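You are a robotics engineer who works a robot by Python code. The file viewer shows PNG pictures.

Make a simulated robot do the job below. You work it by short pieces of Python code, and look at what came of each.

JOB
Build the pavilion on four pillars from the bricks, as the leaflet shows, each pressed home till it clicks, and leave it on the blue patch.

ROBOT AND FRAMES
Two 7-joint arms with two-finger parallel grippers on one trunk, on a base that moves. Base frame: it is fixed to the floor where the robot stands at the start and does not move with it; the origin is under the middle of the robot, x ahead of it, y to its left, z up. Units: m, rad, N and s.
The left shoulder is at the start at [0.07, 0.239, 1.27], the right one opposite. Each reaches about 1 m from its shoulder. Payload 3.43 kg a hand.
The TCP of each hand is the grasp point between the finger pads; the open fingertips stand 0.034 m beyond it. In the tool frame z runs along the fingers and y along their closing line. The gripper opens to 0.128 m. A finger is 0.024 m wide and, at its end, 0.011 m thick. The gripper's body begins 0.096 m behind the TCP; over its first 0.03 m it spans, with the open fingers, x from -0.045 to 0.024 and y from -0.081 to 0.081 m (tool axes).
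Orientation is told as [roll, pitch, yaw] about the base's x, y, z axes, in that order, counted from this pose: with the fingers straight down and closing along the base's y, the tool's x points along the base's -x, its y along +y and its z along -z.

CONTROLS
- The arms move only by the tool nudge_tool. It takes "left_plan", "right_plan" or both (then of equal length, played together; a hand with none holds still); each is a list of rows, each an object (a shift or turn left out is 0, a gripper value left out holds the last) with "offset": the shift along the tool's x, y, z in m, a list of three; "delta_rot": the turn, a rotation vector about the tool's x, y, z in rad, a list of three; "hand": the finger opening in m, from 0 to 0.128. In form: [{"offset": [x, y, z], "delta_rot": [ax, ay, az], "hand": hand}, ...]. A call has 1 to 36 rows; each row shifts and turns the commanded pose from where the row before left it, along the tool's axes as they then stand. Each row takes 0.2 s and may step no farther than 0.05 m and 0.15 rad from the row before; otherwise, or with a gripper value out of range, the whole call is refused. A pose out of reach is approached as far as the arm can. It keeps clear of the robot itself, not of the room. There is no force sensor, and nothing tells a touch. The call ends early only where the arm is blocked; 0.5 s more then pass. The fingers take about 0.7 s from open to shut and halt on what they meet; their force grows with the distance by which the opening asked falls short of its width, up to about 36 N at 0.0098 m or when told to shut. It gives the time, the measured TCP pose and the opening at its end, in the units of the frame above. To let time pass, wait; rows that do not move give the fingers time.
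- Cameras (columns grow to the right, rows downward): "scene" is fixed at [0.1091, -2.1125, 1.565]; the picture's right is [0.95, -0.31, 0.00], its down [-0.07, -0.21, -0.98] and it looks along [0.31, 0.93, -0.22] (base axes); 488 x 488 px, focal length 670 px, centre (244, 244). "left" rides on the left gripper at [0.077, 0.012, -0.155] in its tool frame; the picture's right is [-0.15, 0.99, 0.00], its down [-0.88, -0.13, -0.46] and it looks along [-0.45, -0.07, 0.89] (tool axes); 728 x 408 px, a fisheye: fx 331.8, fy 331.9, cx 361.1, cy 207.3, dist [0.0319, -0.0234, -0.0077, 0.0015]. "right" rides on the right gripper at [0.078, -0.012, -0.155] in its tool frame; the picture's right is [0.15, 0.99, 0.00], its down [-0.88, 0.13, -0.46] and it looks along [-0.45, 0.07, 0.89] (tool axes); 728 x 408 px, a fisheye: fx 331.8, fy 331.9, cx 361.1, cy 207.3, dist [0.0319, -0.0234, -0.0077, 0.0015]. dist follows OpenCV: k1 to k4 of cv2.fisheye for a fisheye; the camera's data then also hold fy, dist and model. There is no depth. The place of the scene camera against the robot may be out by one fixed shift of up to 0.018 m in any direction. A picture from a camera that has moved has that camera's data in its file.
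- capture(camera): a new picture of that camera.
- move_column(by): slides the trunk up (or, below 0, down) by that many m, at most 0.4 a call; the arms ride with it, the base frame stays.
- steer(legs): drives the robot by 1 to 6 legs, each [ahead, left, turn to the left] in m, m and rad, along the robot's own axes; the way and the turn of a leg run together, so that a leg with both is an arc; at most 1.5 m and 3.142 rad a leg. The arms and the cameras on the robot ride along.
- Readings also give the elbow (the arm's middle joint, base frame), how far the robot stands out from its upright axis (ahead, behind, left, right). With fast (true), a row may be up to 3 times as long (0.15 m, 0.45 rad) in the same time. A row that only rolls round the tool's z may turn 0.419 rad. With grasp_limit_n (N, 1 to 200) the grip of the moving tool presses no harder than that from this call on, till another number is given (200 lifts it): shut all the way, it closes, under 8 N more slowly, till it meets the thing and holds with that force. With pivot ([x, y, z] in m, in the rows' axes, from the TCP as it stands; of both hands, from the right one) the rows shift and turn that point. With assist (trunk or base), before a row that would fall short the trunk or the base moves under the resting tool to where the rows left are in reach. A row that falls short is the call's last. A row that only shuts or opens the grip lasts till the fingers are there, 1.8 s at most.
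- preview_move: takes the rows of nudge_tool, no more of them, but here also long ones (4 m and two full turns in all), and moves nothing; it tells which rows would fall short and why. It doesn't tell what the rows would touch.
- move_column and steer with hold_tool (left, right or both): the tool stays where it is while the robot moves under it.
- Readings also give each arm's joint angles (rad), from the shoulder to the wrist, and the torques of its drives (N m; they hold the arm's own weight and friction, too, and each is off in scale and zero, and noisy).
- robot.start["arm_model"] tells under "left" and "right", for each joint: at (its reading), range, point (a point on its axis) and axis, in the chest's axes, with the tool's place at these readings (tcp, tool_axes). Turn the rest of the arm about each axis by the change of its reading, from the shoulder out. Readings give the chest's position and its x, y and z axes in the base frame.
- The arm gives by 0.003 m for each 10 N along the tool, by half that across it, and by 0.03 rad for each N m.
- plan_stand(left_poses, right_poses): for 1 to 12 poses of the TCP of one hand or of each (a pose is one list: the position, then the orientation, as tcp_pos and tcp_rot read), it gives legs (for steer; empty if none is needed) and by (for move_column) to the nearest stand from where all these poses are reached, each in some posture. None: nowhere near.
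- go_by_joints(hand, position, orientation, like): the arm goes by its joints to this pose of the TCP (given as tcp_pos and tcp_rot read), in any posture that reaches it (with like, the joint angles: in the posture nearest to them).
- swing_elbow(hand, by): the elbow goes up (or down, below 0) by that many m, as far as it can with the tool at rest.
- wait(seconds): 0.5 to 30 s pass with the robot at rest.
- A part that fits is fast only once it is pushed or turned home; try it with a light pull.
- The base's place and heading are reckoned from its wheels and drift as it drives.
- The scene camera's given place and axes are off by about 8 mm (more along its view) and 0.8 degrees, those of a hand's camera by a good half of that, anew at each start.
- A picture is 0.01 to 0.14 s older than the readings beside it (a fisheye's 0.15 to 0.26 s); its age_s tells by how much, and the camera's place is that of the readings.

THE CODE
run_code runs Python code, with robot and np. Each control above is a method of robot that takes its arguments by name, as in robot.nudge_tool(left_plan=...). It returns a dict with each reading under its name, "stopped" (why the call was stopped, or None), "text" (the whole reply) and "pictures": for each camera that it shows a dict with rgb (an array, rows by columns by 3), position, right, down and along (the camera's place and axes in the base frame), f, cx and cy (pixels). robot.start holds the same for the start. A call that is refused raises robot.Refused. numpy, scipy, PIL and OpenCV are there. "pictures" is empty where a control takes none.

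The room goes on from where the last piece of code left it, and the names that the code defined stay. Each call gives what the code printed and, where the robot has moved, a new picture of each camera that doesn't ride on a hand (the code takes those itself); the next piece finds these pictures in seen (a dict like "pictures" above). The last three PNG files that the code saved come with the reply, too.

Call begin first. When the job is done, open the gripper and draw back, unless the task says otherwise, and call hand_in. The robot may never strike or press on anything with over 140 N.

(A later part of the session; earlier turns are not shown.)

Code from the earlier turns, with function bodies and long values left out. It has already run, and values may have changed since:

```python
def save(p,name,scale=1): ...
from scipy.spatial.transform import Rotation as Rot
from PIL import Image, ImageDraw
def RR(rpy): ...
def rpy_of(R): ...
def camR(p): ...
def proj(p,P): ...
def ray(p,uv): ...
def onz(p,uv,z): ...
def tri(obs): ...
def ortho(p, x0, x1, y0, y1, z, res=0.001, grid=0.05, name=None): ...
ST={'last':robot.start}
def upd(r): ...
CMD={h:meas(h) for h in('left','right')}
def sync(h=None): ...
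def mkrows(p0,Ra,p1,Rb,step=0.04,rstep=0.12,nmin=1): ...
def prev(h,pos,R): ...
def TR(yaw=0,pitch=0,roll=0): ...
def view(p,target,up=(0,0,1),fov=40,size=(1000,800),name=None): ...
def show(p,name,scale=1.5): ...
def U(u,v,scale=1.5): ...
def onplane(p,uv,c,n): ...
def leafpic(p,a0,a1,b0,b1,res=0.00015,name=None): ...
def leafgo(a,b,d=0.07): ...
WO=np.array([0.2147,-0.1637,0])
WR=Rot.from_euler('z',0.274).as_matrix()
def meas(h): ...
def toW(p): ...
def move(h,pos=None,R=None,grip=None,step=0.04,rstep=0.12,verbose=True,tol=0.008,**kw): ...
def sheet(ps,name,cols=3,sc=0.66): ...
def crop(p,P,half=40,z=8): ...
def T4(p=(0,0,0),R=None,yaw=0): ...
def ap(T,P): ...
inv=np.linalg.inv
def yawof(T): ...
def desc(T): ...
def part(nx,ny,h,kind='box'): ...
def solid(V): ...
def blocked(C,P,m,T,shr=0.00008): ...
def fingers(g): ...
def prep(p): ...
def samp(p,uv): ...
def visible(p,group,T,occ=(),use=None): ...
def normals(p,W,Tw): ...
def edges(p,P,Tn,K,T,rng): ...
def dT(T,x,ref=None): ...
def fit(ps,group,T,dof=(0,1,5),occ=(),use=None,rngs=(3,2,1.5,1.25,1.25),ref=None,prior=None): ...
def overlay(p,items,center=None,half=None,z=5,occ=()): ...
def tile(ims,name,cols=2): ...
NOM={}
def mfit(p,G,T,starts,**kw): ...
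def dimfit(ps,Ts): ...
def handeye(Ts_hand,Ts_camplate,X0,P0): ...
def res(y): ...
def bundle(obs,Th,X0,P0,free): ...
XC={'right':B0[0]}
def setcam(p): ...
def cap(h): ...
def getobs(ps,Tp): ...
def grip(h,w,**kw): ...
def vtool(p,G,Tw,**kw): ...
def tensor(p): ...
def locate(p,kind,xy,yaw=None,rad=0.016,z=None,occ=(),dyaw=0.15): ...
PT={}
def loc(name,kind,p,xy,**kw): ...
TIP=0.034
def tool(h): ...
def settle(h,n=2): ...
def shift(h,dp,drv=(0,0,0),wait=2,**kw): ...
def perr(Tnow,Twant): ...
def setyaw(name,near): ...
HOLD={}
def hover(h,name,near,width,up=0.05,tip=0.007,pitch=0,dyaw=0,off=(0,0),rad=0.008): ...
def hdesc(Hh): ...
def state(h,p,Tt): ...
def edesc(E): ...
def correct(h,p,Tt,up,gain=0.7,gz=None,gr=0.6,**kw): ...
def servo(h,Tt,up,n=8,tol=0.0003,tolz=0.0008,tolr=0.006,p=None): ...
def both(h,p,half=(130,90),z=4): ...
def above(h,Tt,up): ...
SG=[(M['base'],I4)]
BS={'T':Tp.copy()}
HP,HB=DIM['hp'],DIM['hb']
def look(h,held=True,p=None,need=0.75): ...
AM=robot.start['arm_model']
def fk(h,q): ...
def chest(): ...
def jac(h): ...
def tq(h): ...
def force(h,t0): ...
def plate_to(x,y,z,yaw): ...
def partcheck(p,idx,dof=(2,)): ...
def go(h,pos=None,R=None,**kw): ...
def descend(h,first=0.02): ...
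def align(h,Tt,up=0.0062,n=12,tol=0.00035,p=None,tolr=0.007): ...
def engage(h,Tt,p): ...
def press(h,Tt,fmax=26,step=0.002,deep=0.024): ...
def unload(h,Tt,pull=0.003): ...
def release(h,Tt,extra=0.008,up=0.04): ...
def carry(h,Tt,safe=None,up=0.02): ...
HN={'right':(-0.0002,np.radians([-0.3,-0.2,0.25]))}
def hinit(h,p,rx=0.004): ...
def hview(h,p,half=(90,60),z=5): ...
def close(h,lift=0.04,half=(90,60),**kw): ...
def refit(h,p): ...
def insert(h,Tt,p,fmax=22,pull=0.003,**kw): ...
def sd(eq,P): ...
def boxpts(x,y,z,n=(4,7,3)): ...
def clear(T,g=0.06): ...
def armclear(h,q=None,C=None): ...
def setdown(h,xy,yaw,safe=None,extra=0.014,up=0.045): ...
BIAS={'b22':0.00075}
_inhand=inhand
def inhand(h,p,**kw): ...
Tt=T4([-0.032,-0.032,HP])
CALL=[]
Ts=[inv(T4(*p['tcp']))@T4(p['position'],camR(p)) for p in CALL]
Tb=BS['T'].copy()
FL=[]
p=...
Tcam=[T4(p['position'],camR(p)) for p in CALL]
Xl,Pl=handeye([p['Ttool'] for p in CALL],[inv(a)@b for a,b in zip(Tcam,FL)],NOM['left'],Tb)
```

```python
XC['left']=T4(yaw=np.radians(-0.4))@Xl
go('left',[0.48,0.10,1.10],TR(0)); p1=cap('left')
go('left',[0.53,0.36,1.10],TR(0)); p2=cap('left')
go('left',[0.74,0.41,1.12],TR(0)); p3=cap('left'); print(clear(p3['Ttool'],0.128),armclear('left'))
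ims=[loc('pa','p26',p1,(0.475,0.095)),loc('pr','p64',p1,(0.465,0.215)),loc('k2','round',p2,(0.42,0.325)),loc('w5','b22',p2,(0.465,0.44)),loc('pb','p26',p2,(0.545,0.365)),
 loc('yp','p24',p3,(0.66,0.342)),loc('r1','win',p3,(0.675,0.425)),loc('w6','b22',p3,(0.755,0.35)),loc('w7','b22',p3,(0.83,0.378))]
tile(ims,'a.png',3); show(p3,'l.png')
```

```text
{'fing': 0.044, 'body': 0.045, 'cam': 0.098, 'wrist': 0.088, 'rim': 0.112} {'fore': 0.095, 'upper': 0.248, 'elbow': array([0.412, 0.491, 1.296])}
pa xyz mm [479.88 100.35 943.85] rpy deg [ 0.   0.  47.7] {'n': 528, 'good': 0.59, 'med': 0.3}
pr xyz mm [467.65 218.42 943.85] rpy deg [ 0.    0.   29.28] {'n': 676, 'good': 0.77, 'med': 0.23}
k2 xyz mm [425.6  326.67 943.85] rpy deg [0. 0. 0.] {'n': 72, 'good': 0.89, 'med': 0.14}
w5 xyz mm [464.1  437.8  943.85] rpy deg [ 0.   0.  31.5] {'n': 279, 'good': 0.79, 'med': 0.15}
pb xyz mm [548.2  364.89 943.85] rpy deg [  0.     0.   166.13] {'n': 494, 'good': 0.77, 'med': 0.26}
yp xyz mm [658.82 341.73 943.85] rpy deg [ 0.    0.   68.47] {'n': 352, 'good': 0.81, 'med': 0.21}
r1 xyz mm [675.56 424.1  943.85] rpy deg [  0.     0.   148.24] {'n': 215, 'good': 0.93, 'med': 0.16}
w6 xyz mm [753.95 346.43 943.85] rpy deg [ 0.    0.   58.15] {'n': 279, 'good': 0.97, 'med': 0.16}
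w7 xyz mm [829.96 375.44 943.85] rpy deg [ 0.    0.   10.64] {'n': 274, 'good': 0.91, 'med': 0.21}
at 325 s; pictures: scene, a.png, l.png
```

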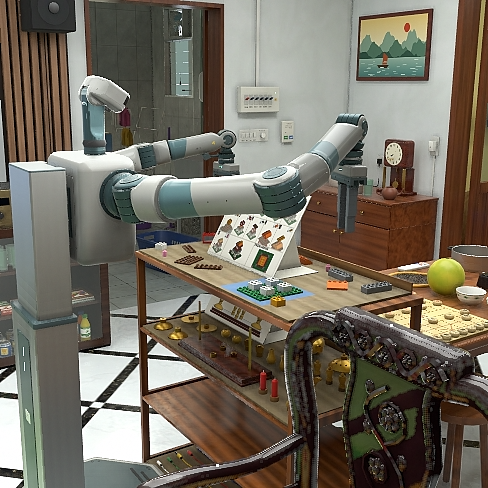

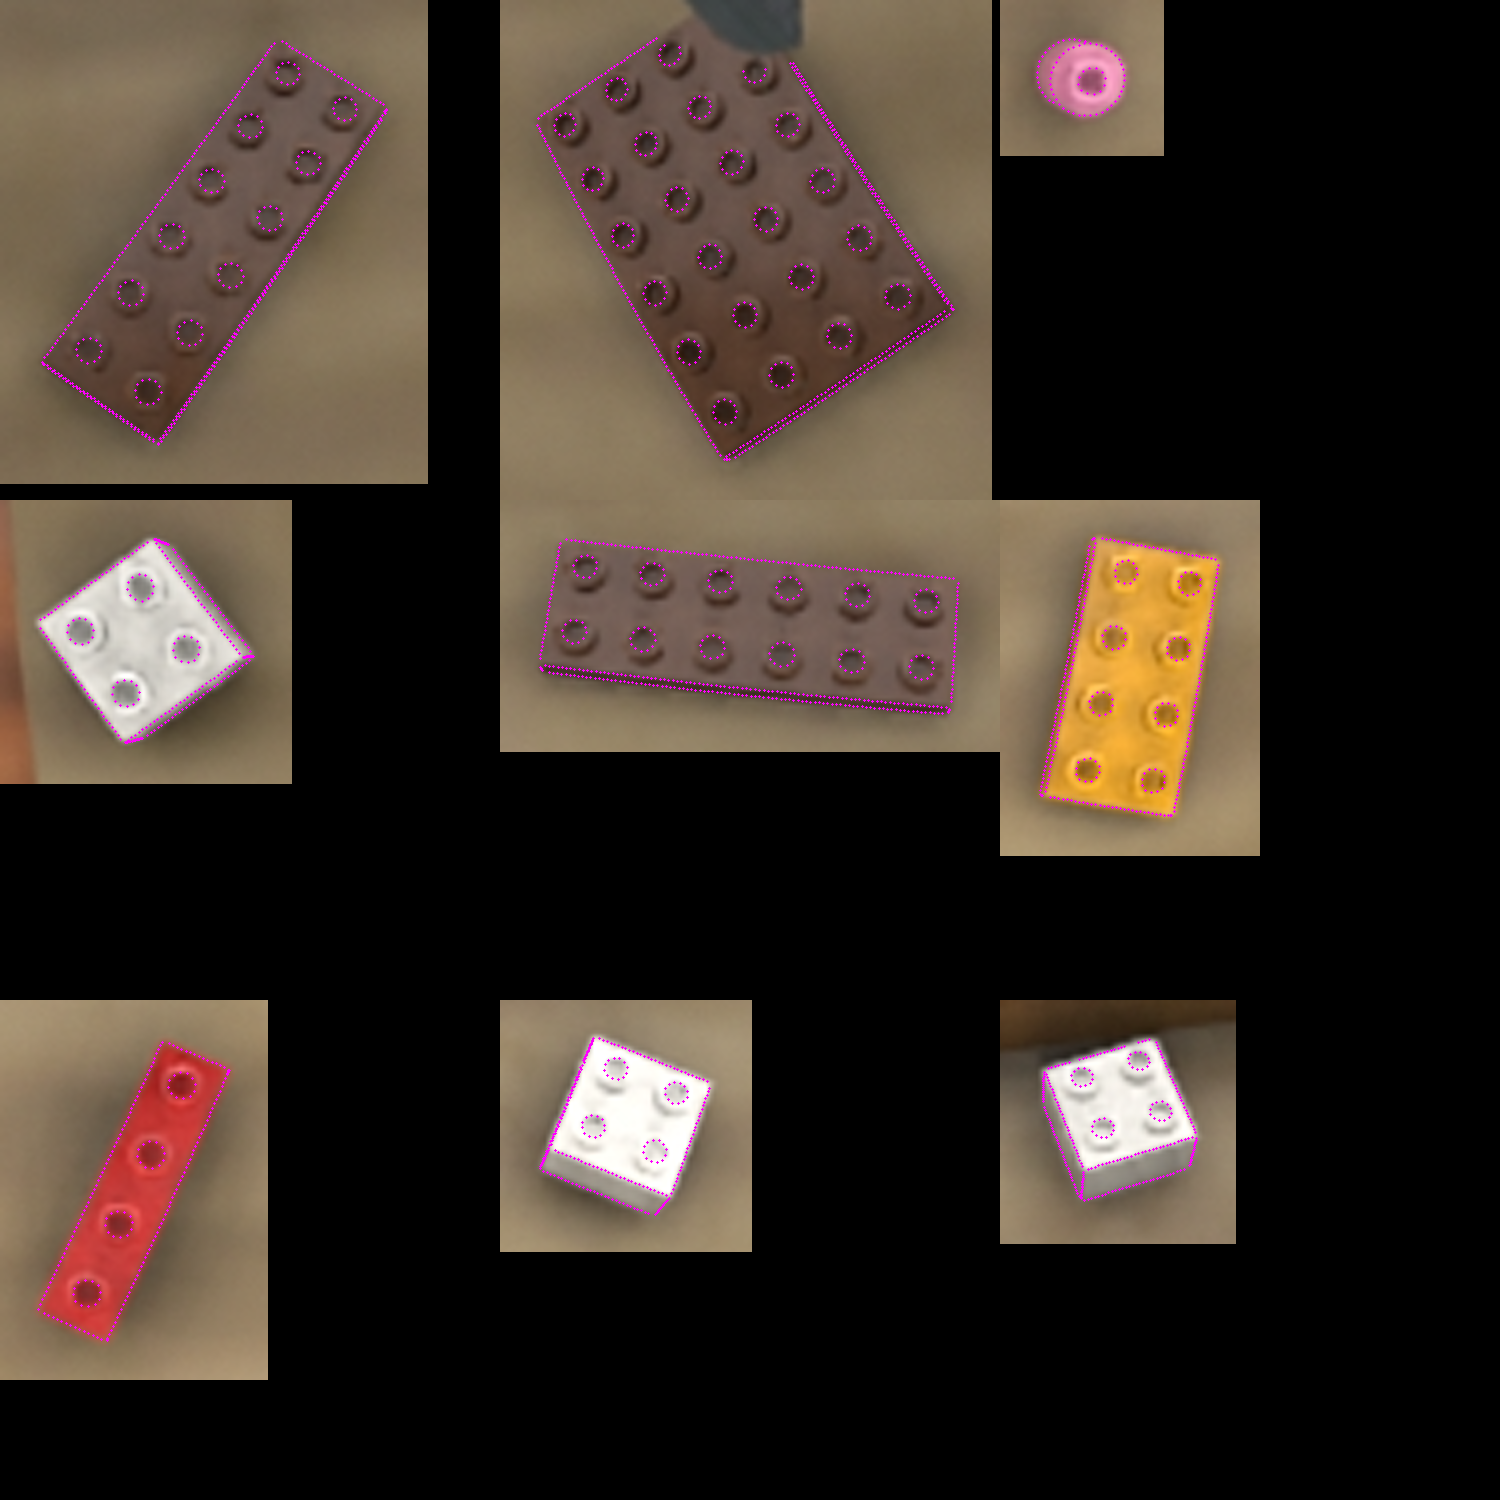

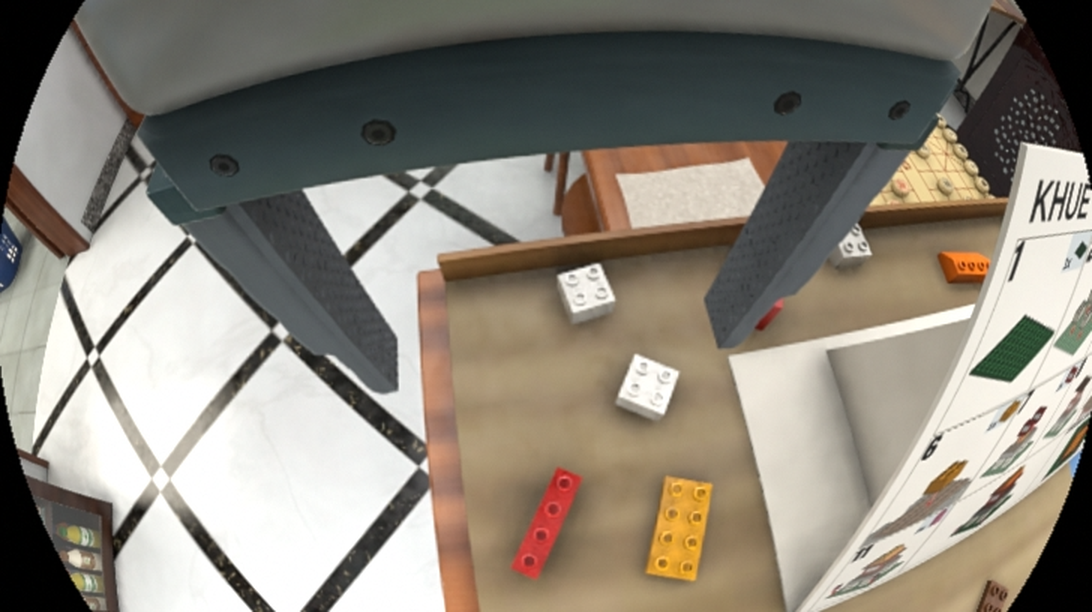

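```python
go('left',[0.60,0.46,1.25],TR(0))
go('left',[0.45,0.72,1.25],TR(1.2,0.1)); q1=cap('left'); show(q1,'l.png')
ortho(q1,-0.5,1.6,0.0,2.0,0.0,res=0.002,grid=0.1,name='a.png'); ortho(p3,-0.5,1.6,0.0,2.0,0.0,res=0.002,grid=0.1,name='b.png')
```

```text
at 331 s; pictures: scene, l.png, a.png, b.png
```

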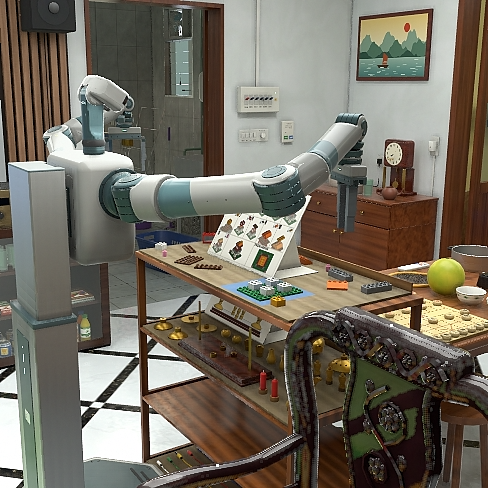

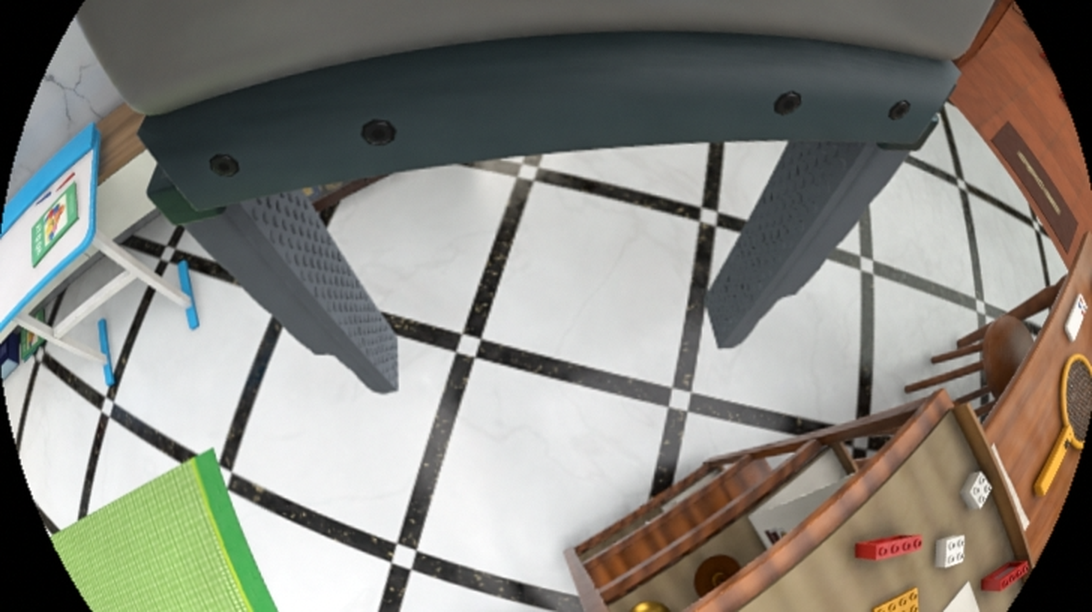

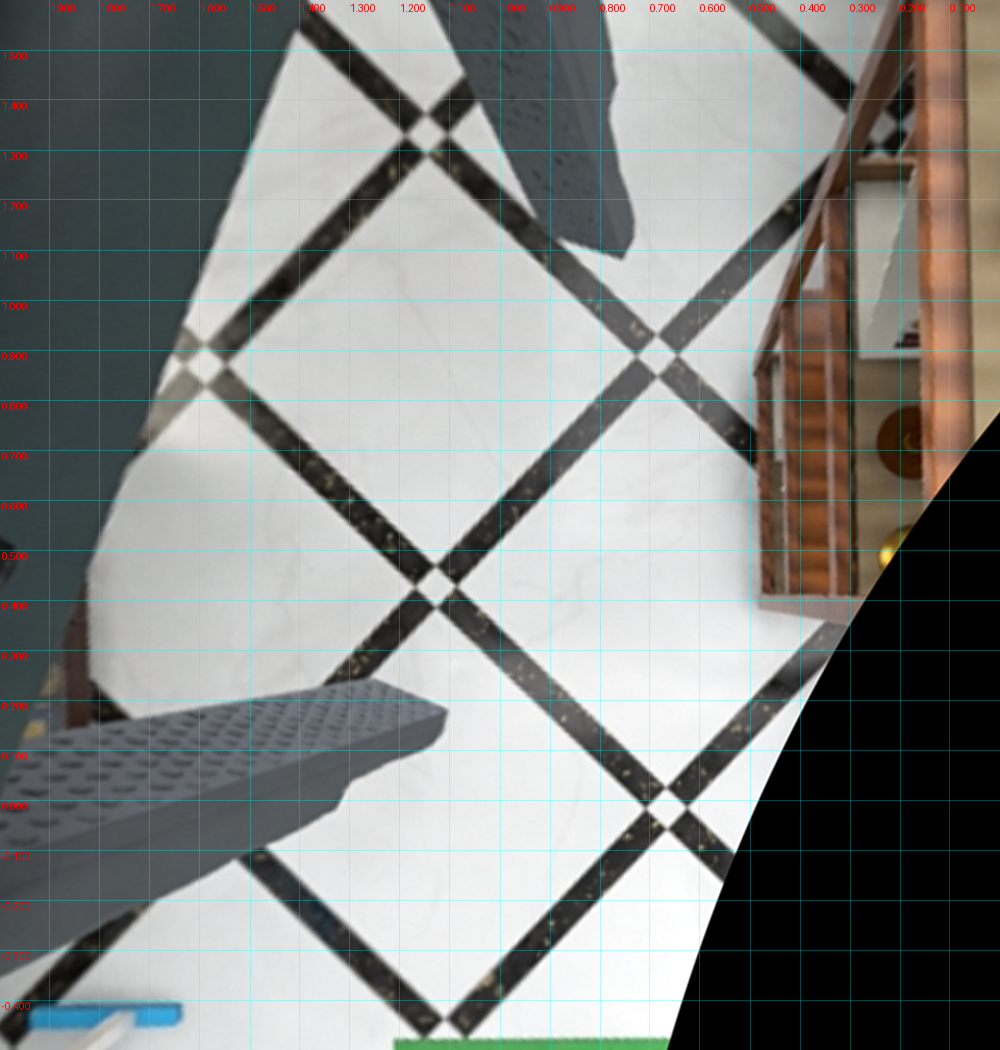

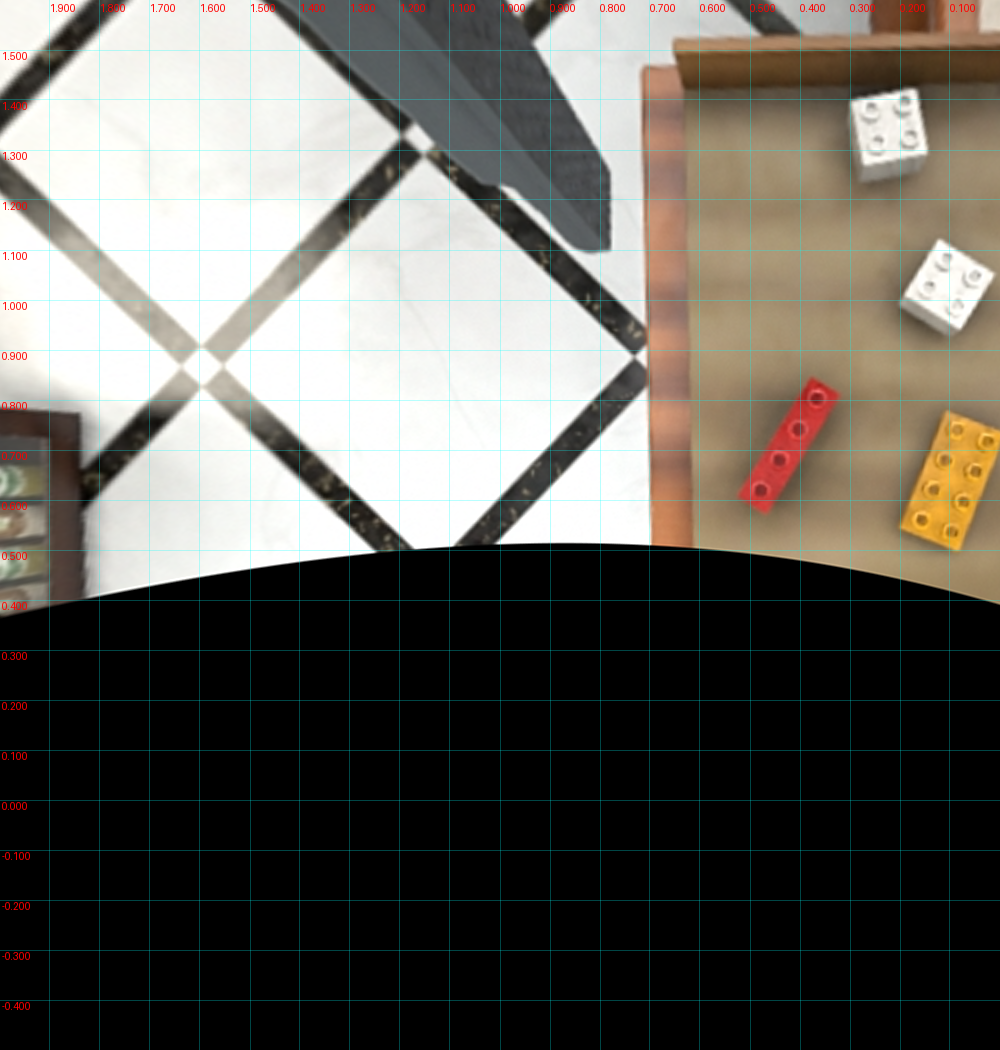

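```python
go('left',[0.47,0.45,1.15],TR(0.55))
p,im0=hover('left','w5',0.55,0.052,tip=0.008)
p=descend('left'); p,im=close('left'); 
Hn,i=inhand('left',p,prior=(0.01,0.003,0.003,0.05,0.05,0.05)); print(hdesc(Hn),i); tile([im0,im],'a.png',2)
```

```text
w5 xyz mm [463.6  437.68 943.85] rpy deg [ 0.    0.   31.47] {'n': 238, 'good': 0.95, 'med': 0.2}
  down err mm [-0.5 -0.1 -0.2] [0.1 0.  0.1] {'n': 241, 'good': 0.94, 'med': 0.22}
  shut 0.0304 xyz mm [-0.7   0.2  42.87] rot deg [ 0.02 -0.14 -0.05] {'n': 174, 'good': 0.95, 'med': 0.22} z over mat 0.6
  lifted 0.0304 xyz mm [-0.7   0.2  42.88] rot deg [ 0.   -0.09 -0.02] {'n': 174, 'good': 0.89, 'med': 0.23}
xyz mm [-0.91  0.23 43.26] rot deg [ 0.15 -0.26 -0.  ] {'n': 174, 'good': 0.91, 'med': 0.23}
at 342 s; pictures: scene, a.png
```

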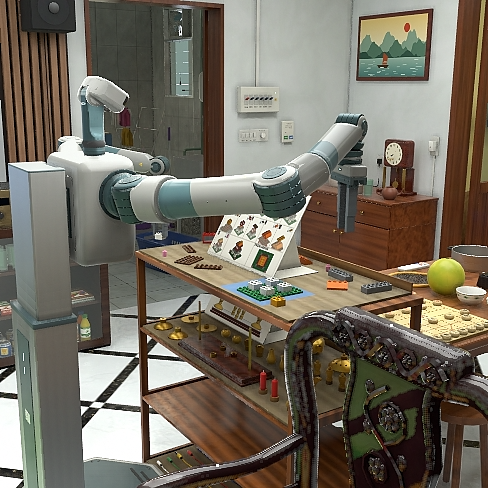

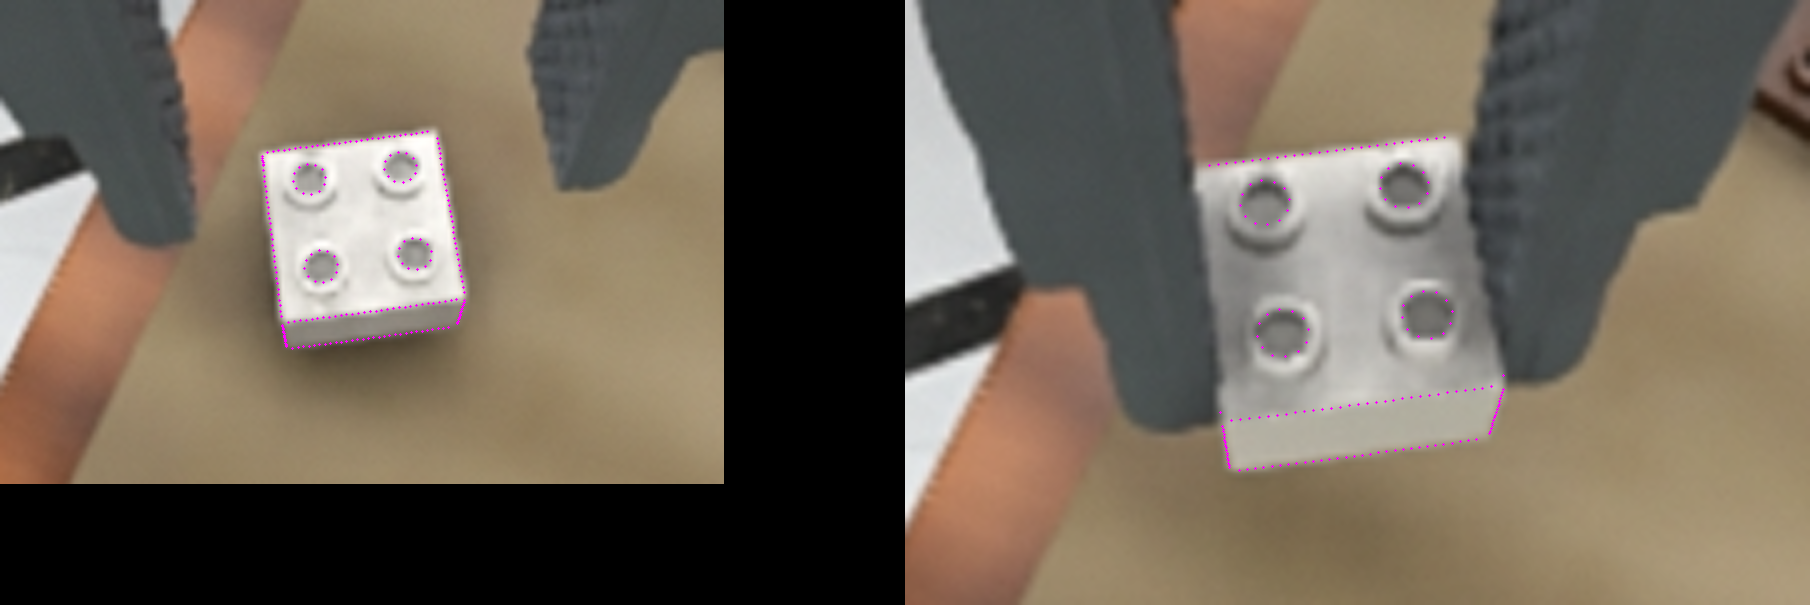

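```python
HN['left']=(0.0002,np.radians([0.1,-0.15,0.0]))
Tt=T4([0.032,0.032,HP+HB])
p=carry('left',Tt,safe=1.06,up=0.015); print(hinit('left',p),hdesc(HOLD['left']['H']))
p=align('left',Tt,p=p,up=0.0055); tile([both('left',p)],'a.png',1); print(ST['last']['left_joint angles'])
```

```text
carried xyz mm [-0.74  0.32 42.86] rot deg [ 0.07 -0.12 -0.09] {'n': 174, 'good': 0.64, 'med': 0.24} d mm [-1.39 -0.95 15.37] deg [-0.26  0.18 -0.1 ] {'n': 1633, 'good': 0.93, 'med': 0.19}
{'n': 174, 'good': 0.64, 'med': 0.23} xyz mm [-0.54  0.38 42.4 ] rot deg [ 0.13 -0.13 -0.11]
  aligned 2 d mm [ 0.04 -0.06  5.26] deg [-0.13  0.16 -0.18] {'n': 1615, 'good': 0.93, 'med': 0.19}
[1.752, -0.195, -1.845, 1.354, -1.321, 1.306, -1.649]
at 351 s; pictures: scene, a.png
```

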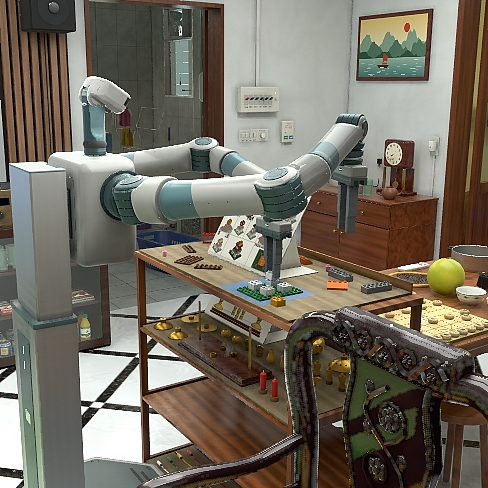

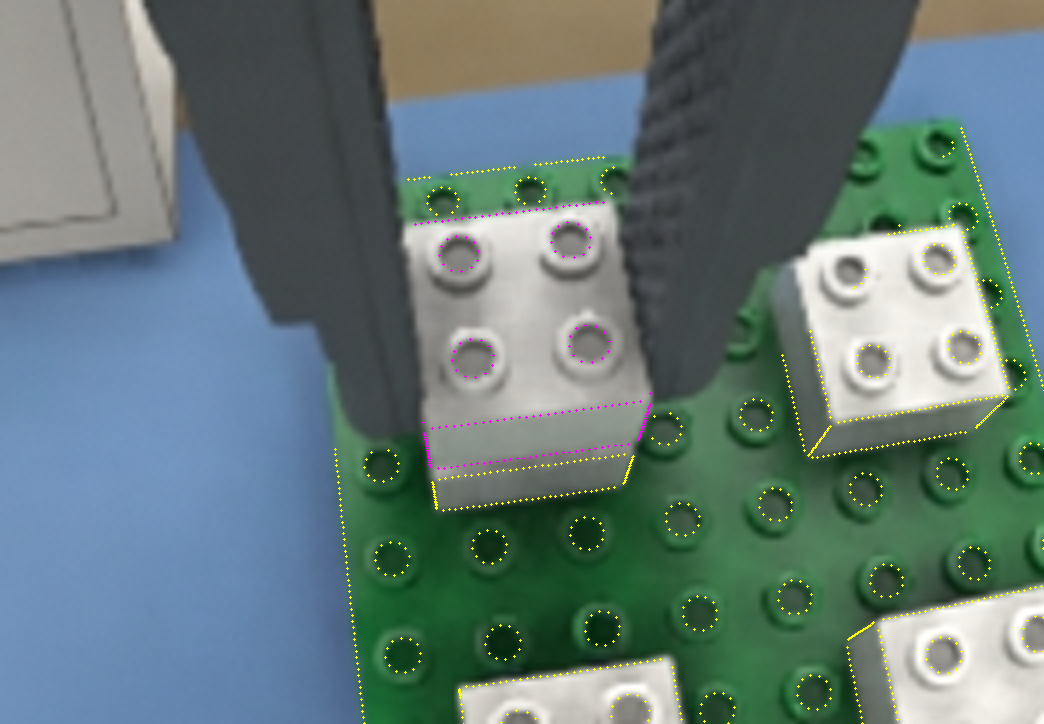

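```python
p=insert('left',Tt,p); p=release('left',Tt)
for near in(-0.55,1.0):
    y=setyaw('w6',near); W=PT['w6'][1]@T4([0,0,0.008],TR(0))@T4([0,0,-TIP]); print(y,[clear(dT(W,np.array([0,0,u,0,0,0])),0.052) for u in(0,0.06)])
for pit in(0.15,0.3):
    y=setyaw('w6',-0.55); W=PT['w6'][1]@T4([0,0,0.008],TR(0,-pit))@T4([0,0,-TIP]); print(y,-pit,[clear(dT(W,np.array([0,0,u,0,0,0])),0.052) for u in(0,0.06)])
```

```text
cmd 3.8 d mm [-0.25  0.21  4.1 ] deg [-0.25  0.11 -0.11] F [-0.4 -1.8  1.7] 0.94
  cmd 2.3 d mm [-0.26  0.22  3.97] deg [-0.27  0.06 -0.09] F [ 0.6 -1.   3.4] 0.92
  cmd 0.8 d mm [-0.25  0.19  3.7 ] deg [-0.13  0.09 -0.09] F [-0.6  0.8  7.9] 0.94
  cmd -1.2 d mm [-0.06  0.13  3.18] deg [-0.06  0.08 -0.09] F [-1.3  2.1 10.1] 0.94 slip [-0.2 -0.1  0.3] 0.82
  cmd -3.2 d mm [-0.38  0.14  1.19] deg [-0.02  0.56 -0.05] F [-2.   1.8  8.8] 0.94 slip [ 0.1 -0.  -0. ] 0.85
  cmd -5.2 d mm [-0.26  0.12  0.67] deg [-0.02  0.32 -0.06] F [-0.9  1.7 12.7] 0.93 slip [ 0.  -0.   0.1] 0.85
  cmd -7.2 d mm [-0.27  0.16  0.62] deg [ 0.09  0.35 -0.06] F [-1.   2.2 16.3] 0.93 slip [ 0.  -0.   0.1] 0.88
  cmd -9.2 d mm [-0.31  0.13  0.6 ] deg [ 0.09  0.41 -0.04] F [-1.3  3.1 20.6] 0.94 slip [ 0.1 -0.   0.1] 0.86
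  cmd -11.2 d mm [-0.29  0.14  0.6 ] deg [ 0.08  0.31 -0.06] F [-1.6  3.2 24.9] 0.93 slip [ 0.  -0.   0.1] 0.9
  unloaded d mm [-0.25  0.18  0.7 ] deg [ 0.07 -0.02 -0.1 ] plate z 0.9434
  pulled   d mm [-0.24  0.19  0.75] deg [ 0.1  -0.02 -0.11] plate z 0.9457 [-0.  -0.4 -2.4]
  placed dz mm 0.23 {'n': 238, 'good': 0.9, 'med': 0.22} xyz mm [ 507.36 -233.72  947.69] rpy deg [-0.1   0.06  0.22] {'n': 1954, 'good': 0.93, 'med': 0.19}
-0.5559512617444597 [{'fing': 0.017, 'body': -0.018, 'cam': 0.054, 'wrist': 0.024, 'rim': 0.069}, {'fing': 0.017, 'body': -0.015, 'cam': 0.054, 'wrist': 0.029, 'rim': 0.069}]
1.0148450650504368 [{'fing': 0.027, 'body': 0.025, 'cam': -0.027, 'wrist': 0.024, 'rim': 0.06}, {'fing': 0.032, 'body': 0.025, 'cam': -0.012, 'wrist': 0.029, 'rim': 0.067}]
-0.5559512617444597 -0.15 [{'fing': 0.019, 'body': -0.018, 'cam': 0.067, 'wrist': 0.024, 'rim': 0.073}, {'fing': 0.019, 'body': -0.012, 'cam': 0.067, 'wrist': 0.024, 'rim': 0.073}]
-0.5559512617444596 -0.3 [{'fing': 0.022, 'body': -0.009, 'cam': 0.079, 'wrist': 0.04, 'rim': 0.076}, {'fing': 0.022, 'body': -0.009, 'cam': 0.079, 'wrist': 0.04, 'rim': 0.076}]
at 362 s; pictures: scene
```

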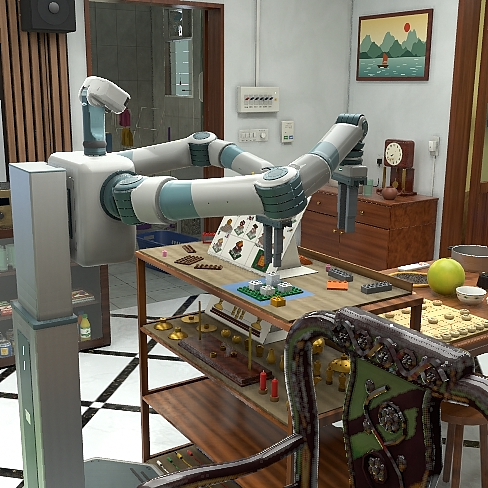

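```python
def base():
    x,y,a=ST['last']['robot x, y, heading']; P=WR.T@(np.array([x,y,0])-WO); return np.array([P[0],P[1],a-np.arctan2(WR[1,0],WR[0,0])])
def drive(x,y):
    b=base(); d=Rot.from_euler('z',-b[2]).apply([x-b[0],y-b[1],0]); r=upd(robot.steer(legs=[[float(d[0]),float(d[1]),0]])); sync(); print('base',base(),r['stopped'])
    if r['stopped']: print(r['text']); raise RuntimeError('stopped')
def turn(a):
    r=upd(robot.steer(legs=[[0,0,float((a-base()[2]+np.pi)%(2*np.pi)-np.pi)]])); sync(); print('base',base(),r['stopped'])
    if r['stopped']: print(r['text']); raise RuntimeError('stopped')
def column(by):
    r=upd(robot.move_column(by=by)); sync(); print(r['chest position'],r['stopped'])
go('left',[0.48,-0.15,1.12],TR(0)); go('left',[0.45,0.28,1.14],TR(0.3))
go('right',[0.42,-0.36,1.18],TR(-0.3))
column(0.17)
drive(-0.05,0.0); drive(-0.05,0.95); print(ST['last']['text'])
```

```text
(corrected [ 1.5 -2.2 -1.9] [-0.003 -0.003 -0.001] )
[0.2181, -0.1656, 1.4379] None
base [-0.0567 -0.0016  0.01  ] None
base [-0.0501  0.954   0.009 ] None
t: 380.7
left_tcp_pos: [0.2671, 1.136, 1.3099]
left_tcp_rot: [-0.002, 0.002, 0.576]
left_grip_width: 0.0384
left_joint angles: [2.079, 0.998, -1.862, 2.25, -1.274, 1.511, -1.651]
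left_joint torques: [14.47, -7.63, 8.86, -3.67, 0.06, 0.12, 0.03]
left_elbow: [0.0343, 1.3826, 1.5539]
right_tcp_pos: [0.4136, 0.5114, 1.3481]
right_tcp_rot: [0.004, -0.004, -0.019]
right_grip_width: 0.0381
right_joint angles: [1.864, 1.229, -1.435, 2.26, -1.23, 1.817, -1.756]
right_joint torques: [11.38, -5.14, 8.44, -1.99, 0.23, 0.02, -0.01]
right_elbow: [0.3137, 0.2016, 1.4932]
trunk travel left (down, up): [-0.918, 0.022]
robot x, y, heading: [-0.0917, 0.7411, 0.283]
stands out: [0.505, 0.299, 0.657, 0.708]
chest position: [-0.0856, 0.7405, 1.4375]
chest axes: [[0.9591, 0.2831, -0.003], [-0.2831, 0.9591, 0.0011], [0.0032, -0.0002, 1.0]]
at 381 s; pictures: scene
```

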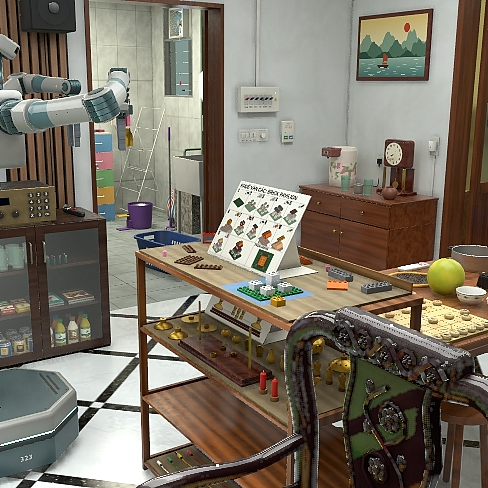

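```python
drive(0.63,1.0); turn(np.radians(-120))
print(CMD)
go('left',[0.66,0.46,1.20],TR(-1.57),grip=0.128)
p=cap('left'); show(p,'l.png')
im=ortho(p,0.35,0.92,-0.1,0.6,0.955,res=0.0007); d=ImageDraw.Draw(im)
for n,(k,T) in PT.items():
    u,v=(0.6-T[1,3])/0.0007,(0.92-T[0,3])/0.0007; d.ellipse([u-4,v-4,u+4,v+4],fill=(0,0,255)); d.text((u+6,v),n,fill=(0,0,255))
im.save('a.png')
```

```text
base [0.6338 1.0022 0.013 ] None
base [ 0.6334  1.0033 -2.127 ] None
{'left': (array([0.625 , 0.4663, 1.3089]), array([[ 0.2708,  0.9626, -0.0019],
       [ 0.9626, -0.2708,  0.0005],
       [ 0.    , -0.002 , -1.    ]])), 'right': (array([0.1015, 0.8381, 1.3488]), array([[ 0.7632,  0.6462, -0.0004],
       [ 0.6462, -0.7632, -0.0042],
       [-0.003 ,  0.003 , -1.    ]]))}
at 393 s; pictures: scene, l.png, a.png
```

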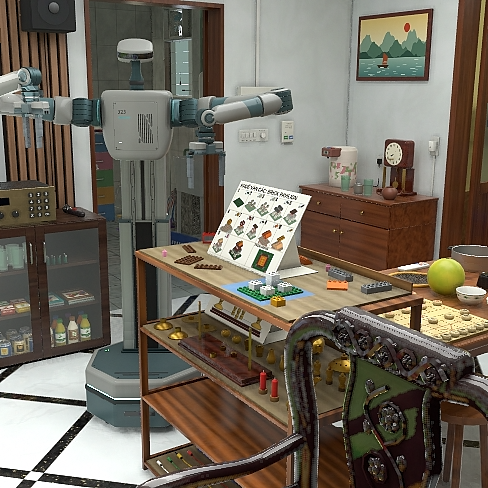

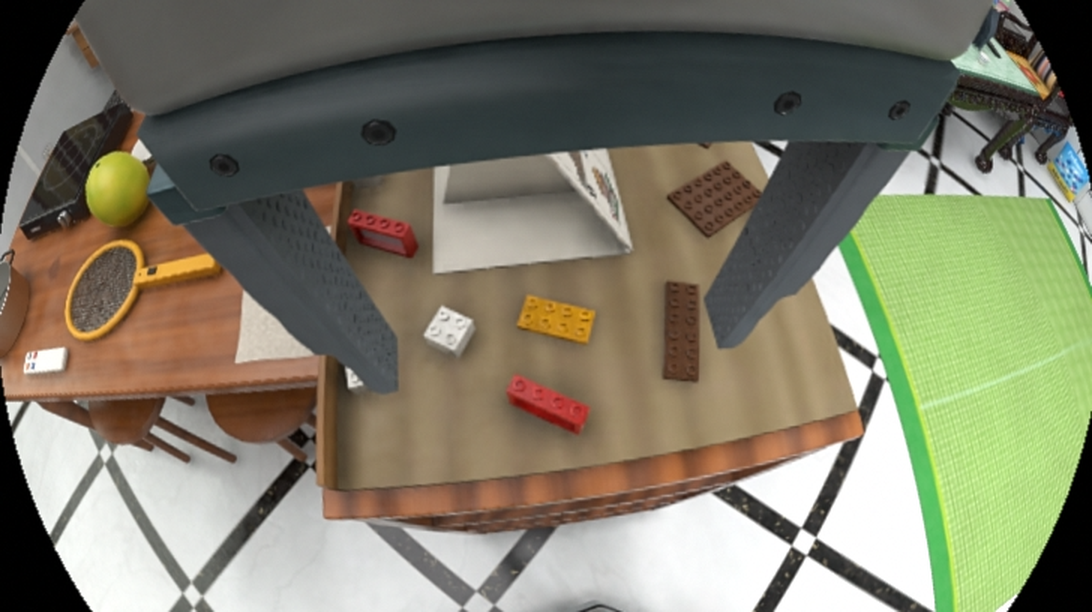

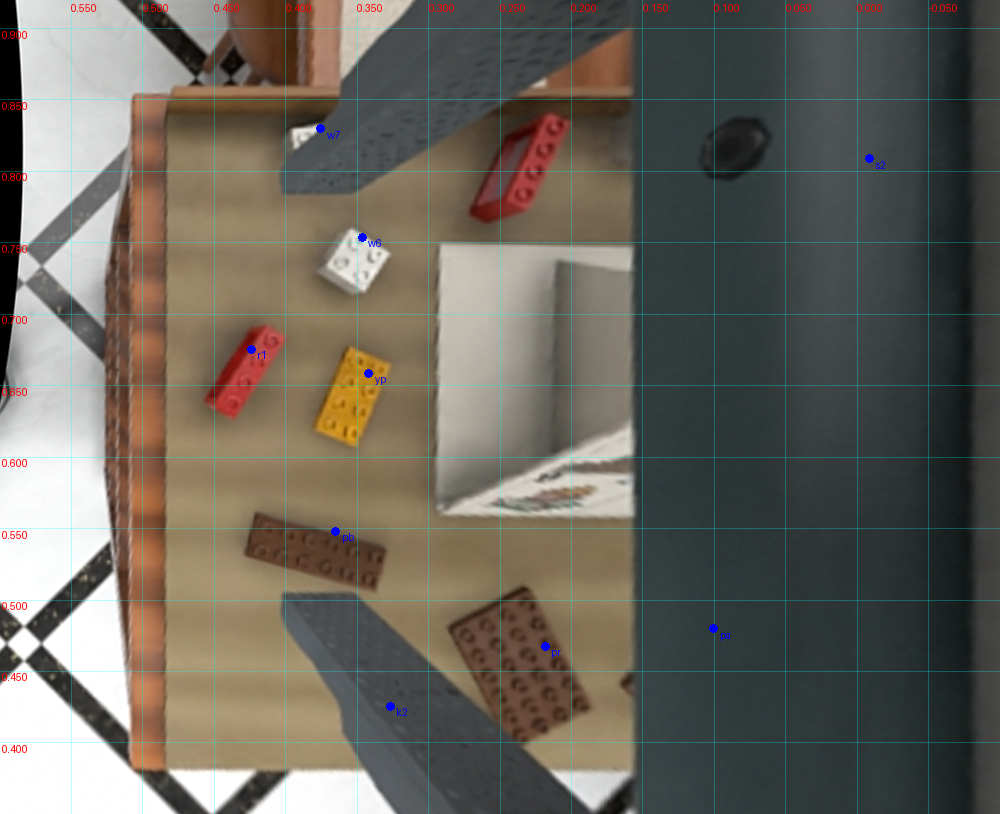

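```python
def rereg(A,B):
    """A: seen xy, B: map xy; changes the work frame so that A -> B"""
    global WO,WR
    A=np.array(A);B=np.array(B); a=A-A.mean(0); b=B-B.mean(0); th=np.arctan2((a[:,0]*b[:,1]-a[:,1]*b[:,0]).sum(),(a*b).sum())
    D=T4(yaw=th); D[:2,3]=B.mean(0)-D[:2,:2]@A.mean(0); print('reg',desc(D),'res mm',np.round((A@D[:2,:2].T+D[:2,3]-B)*1000,1).tolist())
    N=T4(WO,WR)@inv(D); WO,WR=N[:3,3],N[:3,:3]
    for h in CMD: C=D@tool(h); CMD[h]=(C[:3,3],C[:3,:3])
def register(p,names,d0=(0,0),rad=0.014):
    A=[];B=[]
    for n in names:
        k,T=PT[n]; N,i=locate(p,k,T[:2,3]+d0,yaw=yawof(T),rad=rad,dyaw=0.05); print(n,np.round((N[:2,3]-T[:2,3])*1000,1),i)
        if i['good']>0.5: A.append(N[:2,3]);B.append(T[:2,3])
    rereg(A,B)
register(p,['pb','pr','yp','r1','w6'],(-0.015,0.012))
print(base())
shift('left',[0,0.1,0.1],step=0.04)
b=base(); drive(0.66,0.88)
go('left',[0.68,0.46,1.20],TR(-1.57)); p=cap('left'); register(p,['pb','pr','yp','r1','w6']); print(base(),ST['last']['text']); show(p,'l.png')
```

```text
pb [-17.1  11.1] {'n': 516, 'good': 0.64, 'med': 0.28}
pr [-19.2  12.1] {'n': 508, 'good': 0.78, 'med': 0.24}
yp [-17.   9.] {'n': 384, 'good': 0.9, 'med': 0.18}
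r1 [-14.9   8.1] {'n': 384, 'good': 0.78, 'med': 0.29}
w6 [-17.1   6.8] {'n': 279, 'good': 0.81, 'med': 0.14}
reg xyz mm [ 23.87 -20.94   0.  ] rpy deg [0.  0.  1.1] res mm [[-0.6, 0.2], [0.2, -0.3], [0.0, 0.3], [0.5, -0.2], [-0.1, -0.1]]
[ 0.6379  0.9942 -2.1078]
base [ 0.6592  0.8767 -2.1128] None
STOPPED/SHORT None
t: 397.1
left_tcp_pos: [0.7521, 0.4361, 1.2833]
left_tcp_rot: [0.003, 0.001, -1.296]
left_grip_width: 0.1281
left_joint angles: [2.077, 1.044, -1.855, 2.52, -1.297, 1.464, -1.155]
left_joint torques: [12.25, -7.98, 7.35, -3.35, -0.04, -0.06, 0.01]
left_elbow: [1.0937, 0.4258, 1.5491]
left hand out of reach, approached as far as the arm can: row 1 (row 1: joint 4 at its end (1 is at the shoulder); short by 0.029 m and 0.0 rad)
right_tcp_pos: [0.1364, 0.5653, 1.3496]
right_tcp_rot: [0.001, -0.003, -2.163]
right_grip_width: 0.0381
right_joint angles: [1.862, 1.23, -1.435, 2.26, -1.232, 1.815, -1.756]
right_joint torques: [11.07, -5.57, 7.89, -2.21, 0.08, 0.05, -0.04]
right_elbow: [-0.0711, 0.822, 1.4958]
left joints allow a turn about the tool's z of: [1.745, -4.189]
trunk travel left (down, up): [-0.919, 0.021]
robot x, y, heading: [0.6032, 0.865, -1.857]
stands out: [0.471, 0.299, 0.668, 0.707]
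chest position: [0.6003, 0.8612, 1.4383]
chest axes: [[-0.2831, -0.9591, -0.0025], [0.9591, -0.2831, 0.0005], [-0.0012, -0.0022, 1.0]]
Traceback (most recent call last):
  File "code52", line 19, in <module>
    go('left',[0.68,0.46,1.20],TR(-1.57)); p=cap('left'); register(p,['pb','pr','yp','r1','w6']); print(base(),ST['last']['text']); show(p,'l.png')
    ~~^^^^^^^^^^^^^^^^^^^^^^^^^^^^^^^^^^^
  File "code33", line 3, in go
    kw.setdefault('verbose',False); kw.setdefault('tol',0.02); r=move(h,pos,R,**kw)
                                                                 ~~~~^^^^^^^^^^^^^^
  File "code13", line 16, in move
    print('STOPPED/SHORT',r['stopped']); print(r['text']); sync(h); raise RuntimeError('stopped')
                                                                    ^^^^^^^^^^^^^^^^^^^^^^^^^^^^^
RuntimeError: stopped
at 397 s; pictures: scene
```

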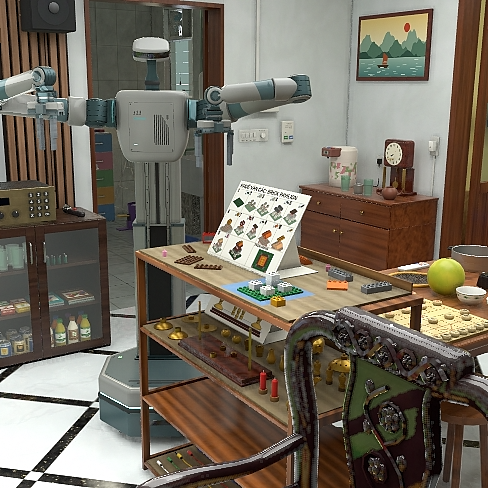

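```python
settle('left'); sync(); print(CMD['left'][0])
go('left',[0.64,0.39,1.22],TR(-1.57)); go('left',[0.66,0.39,1.12],TR(-1.57))
p=cap('left'); register(p,['pb','yp','r1','w6']); print(base(),armclear('left')); show(p,'l.png')
print(ST['last']['text'])
```

```text
[0.6957 0.4225 1.2838]
pb [-0.3 -1.3] {'n': 433, 'good': 0.66, 'med': 0.34}
yp [ 0.5 -1.1] {'n': 384, 'good': 0.93, 'med': 0.21}
r1 [ 1.  -1.3] {'n': 336, 'good': 0.64, 'med': 0.23}
w6 [ 0.6 -1.4] {'n': 153, 'good': 0.92, 'med': 0.14}
reg xyz mm [0.06 0.34 0.  ] rpy deg [0.   0.   0.08] res mm [[-0.8, -0.2], [0.1, 0.2], [0.5, -0.0], [0.2, 0.0]]
[ 0.658   0.8778 -2.1105] {'fore': 0.103, 'upper': 0.178, 'elbow': array([0.966, 0.291, 1.463])}
t: 401.0
left_tcp_pos: [0.725, 0.3944, 1.1201]
left_tcp_rot: [-0.003, 0.005, -1.312]
left_grip_width: 0.1281
left_joint angles: [1.695, 0.939, -2.03, 2.388, -1.787, 1.269, -1.133]
left_joint torques: [16.11, -1.96, 8.46, 0.85, 0.1, 0.05, -0.05]
left_elbow: [1.047, 0.3733, 1.4657]
right_tcp_pos: [0.1369, 0.5646, 1.3489]
right_tcp_rot: [0.001, -0.003, -2.163]
right_grip_width: 0.0381
right_joint angles: [1.855, 1.232, -1.44, 2.265, -1.239, 1.808, -1.756]
right_joint torques: [11.7, -5.71, 8.45, -1.65, 0.21, 0.1, 0.01]
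right_elbow: [-0.0731, 0.8201, 1.4954]
left joints allow a turn about the tool's z of: [1.92, -4.189]
trunk travel left (down, up): [-0.919, 0.021]
robot x, y, heading: [0.6032, 0.865, -1.857]
stands out: [0.472, 0.299, 0.647, 0.707]
chest position: [0.6003, 0.8622, 1.442]
chest axes: [[-0.2831, -0.9591, -0.0031], [0.9591, -0.2831, 0.0004], [-0.0013, -0.0029, 1.0]]
at 401 s; pictures: scene, l.png
```

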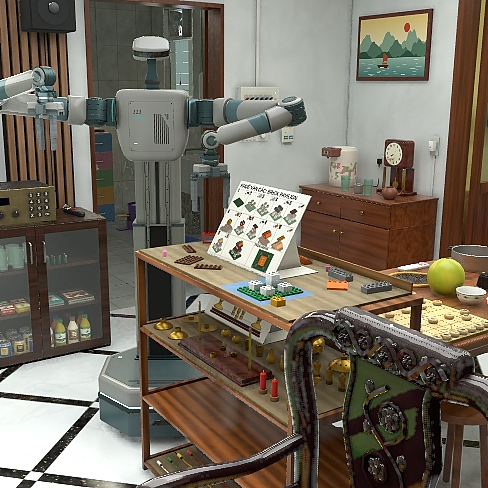

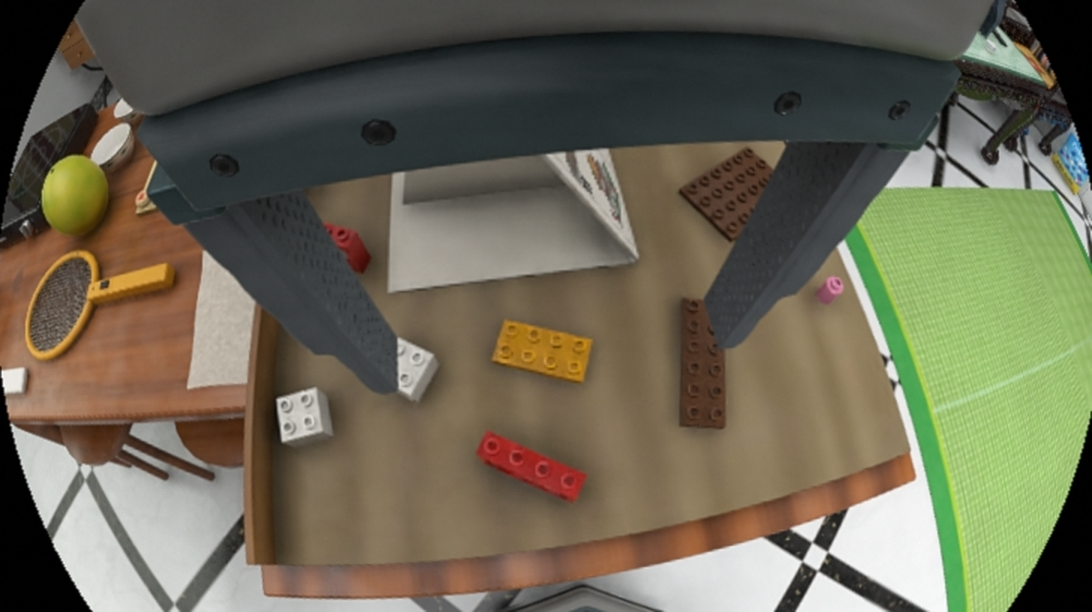

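```python
r=upd(robot.swing_elbow(hand='left',by=0.2)); print(r['left_joint angles'],armclear('left'),meas('left')[0],CMD['left'][0])
def predict(h,targets,g=0.06,q=None):
    q=np.array(ST['last'][h+'_joint angles']) if q is None else q.copy(); C=chest(); rg=np.array(AM[h]['range']); T0=C@fk(h,q)[0]; worst={}
    for T1 in targets:
        dp,dr=perr(T0,T1); n=int(max(np.linalg.norm(dp)/0.015,np.linalg.norm(dr)/0.08))+1
        for s in np.arange(1,n+1)/n:
            W=T4(T0[:3,3]+dp*s,Rot.from_rotvec(dr*s).as_matrix()@T0[:3,:3])
            for _ in range(4):
                T,pts,ax=fk(h,q); J=np.vstack([C[:3,:3]@np.cross(ax,T[:3,3]-pts).T,C[:3,:3]@ax.T]); e=np.r_[perr(C@T,W)]
                q=q+J.T@np.linalg.solve(J@J.T+1e-4*np.eye(6),e)
            c=clear(W,g); a=armclear(h,q,C); c['fore']=a['fore']; c['upper']=a['upper']; c['jlim']=round(float(np.minimum(q-rg[:,0],rg[:,1]-q).min()),2); c['miss']=-round(float(np.linalg.norm(e[:3])),3)
            for k,v in c.items(): worst[k]=min(worst.get(k,9),v)
        T0=T1
    return worst,np.round(q,2),a['elbow']
def gpose(name,near,pitch=0,tip=0.008,up=0,dyaw=0,off=(0,0)):
    setyaw(name,near); W=PT[name][1]@T4([off[0],off[1],tip+0.012*abs(np.sin(pitch))],TR(dyaw,pitch))@T4([0,0,-TIP]); W[2,3]+=up; return W
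for nm,near,pit in(('w6',-2.1,0),('w6',-2.1,-0.2),('w7',0.2,0),('yp',-1.95,-0.2)):
    print(nm,near,pit,predict('left',[gpose(nm,near,pit,up=0.08),gpose(nm,near,pit)]))
```

```text
[2.084, 0.71, -2.555, 2.391, -1.768, 0.862, -1.037] {'fore': 0.104, 'upper': 0.218, 'elbow': array([0.896, 0.297, 1.581])} [0.6583 0.3937 1.1198] [0.6595 0.3913 1.12  ]
w6 -2.1 0 ({'fing': 0.029, 'body': 0.011, 'cam': 0.073, 'wrist': 0.024, 'rim': 0.056, 'fore': 0.014, 'upper': 0.187, 'jlim': -0.27, 'miss': -0.0}, array([ 1.85,  0.86, -2.76,  2.18, -2.09,  0.69, -1.7 ]), array([0.95 , 0.289, 1.491]))
w6 -2.1 -0.2 ({'fing': 0.032, 'body': 0.033, 'cam': 0.101, 'wrist': 0.046, 'rim': 0.05, 'fore': 0.051, 'upper': 0.179, 'jlim': -0.29, 'miss': -0.0}, array([ 1.8 ,  0.96, -2.75,  2.31, -2.54,  0.81, -1.41]), array([0.99 , 0.301, 1.469]))
w7 0.2 0 ({'fing': 0.045, 'body': 0.008, 'cam': 0.044, 'wrist': 0.046, 'rim': 0.007, 'fore': 0.054, 'upper': 0.185, 'jlim': -0.12, 'miss': -0.0}, array([ 1.8 ,  1.21, -2.67,  2.28, -2.17,  0.88,  0.4 ]), array([1.078, 0.349, 1.45 ]))
yp -1.95 -0.2 ({'fing': 0.033, 'body': 0.011, 'cam': 0.106, 'wrist': 0.043, 'rim': 0.14, 'fore': 0.033, 'upper': 0.177, 'jlim': -0.06, 'miss': -0.0}, array([ 1.74,  0.69, -2.6 ,  2.23, -2.39,  0.87, -1.1 ]), array([0.872, 0.271, 1.468]))
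at 402 s; pictures: scene
```

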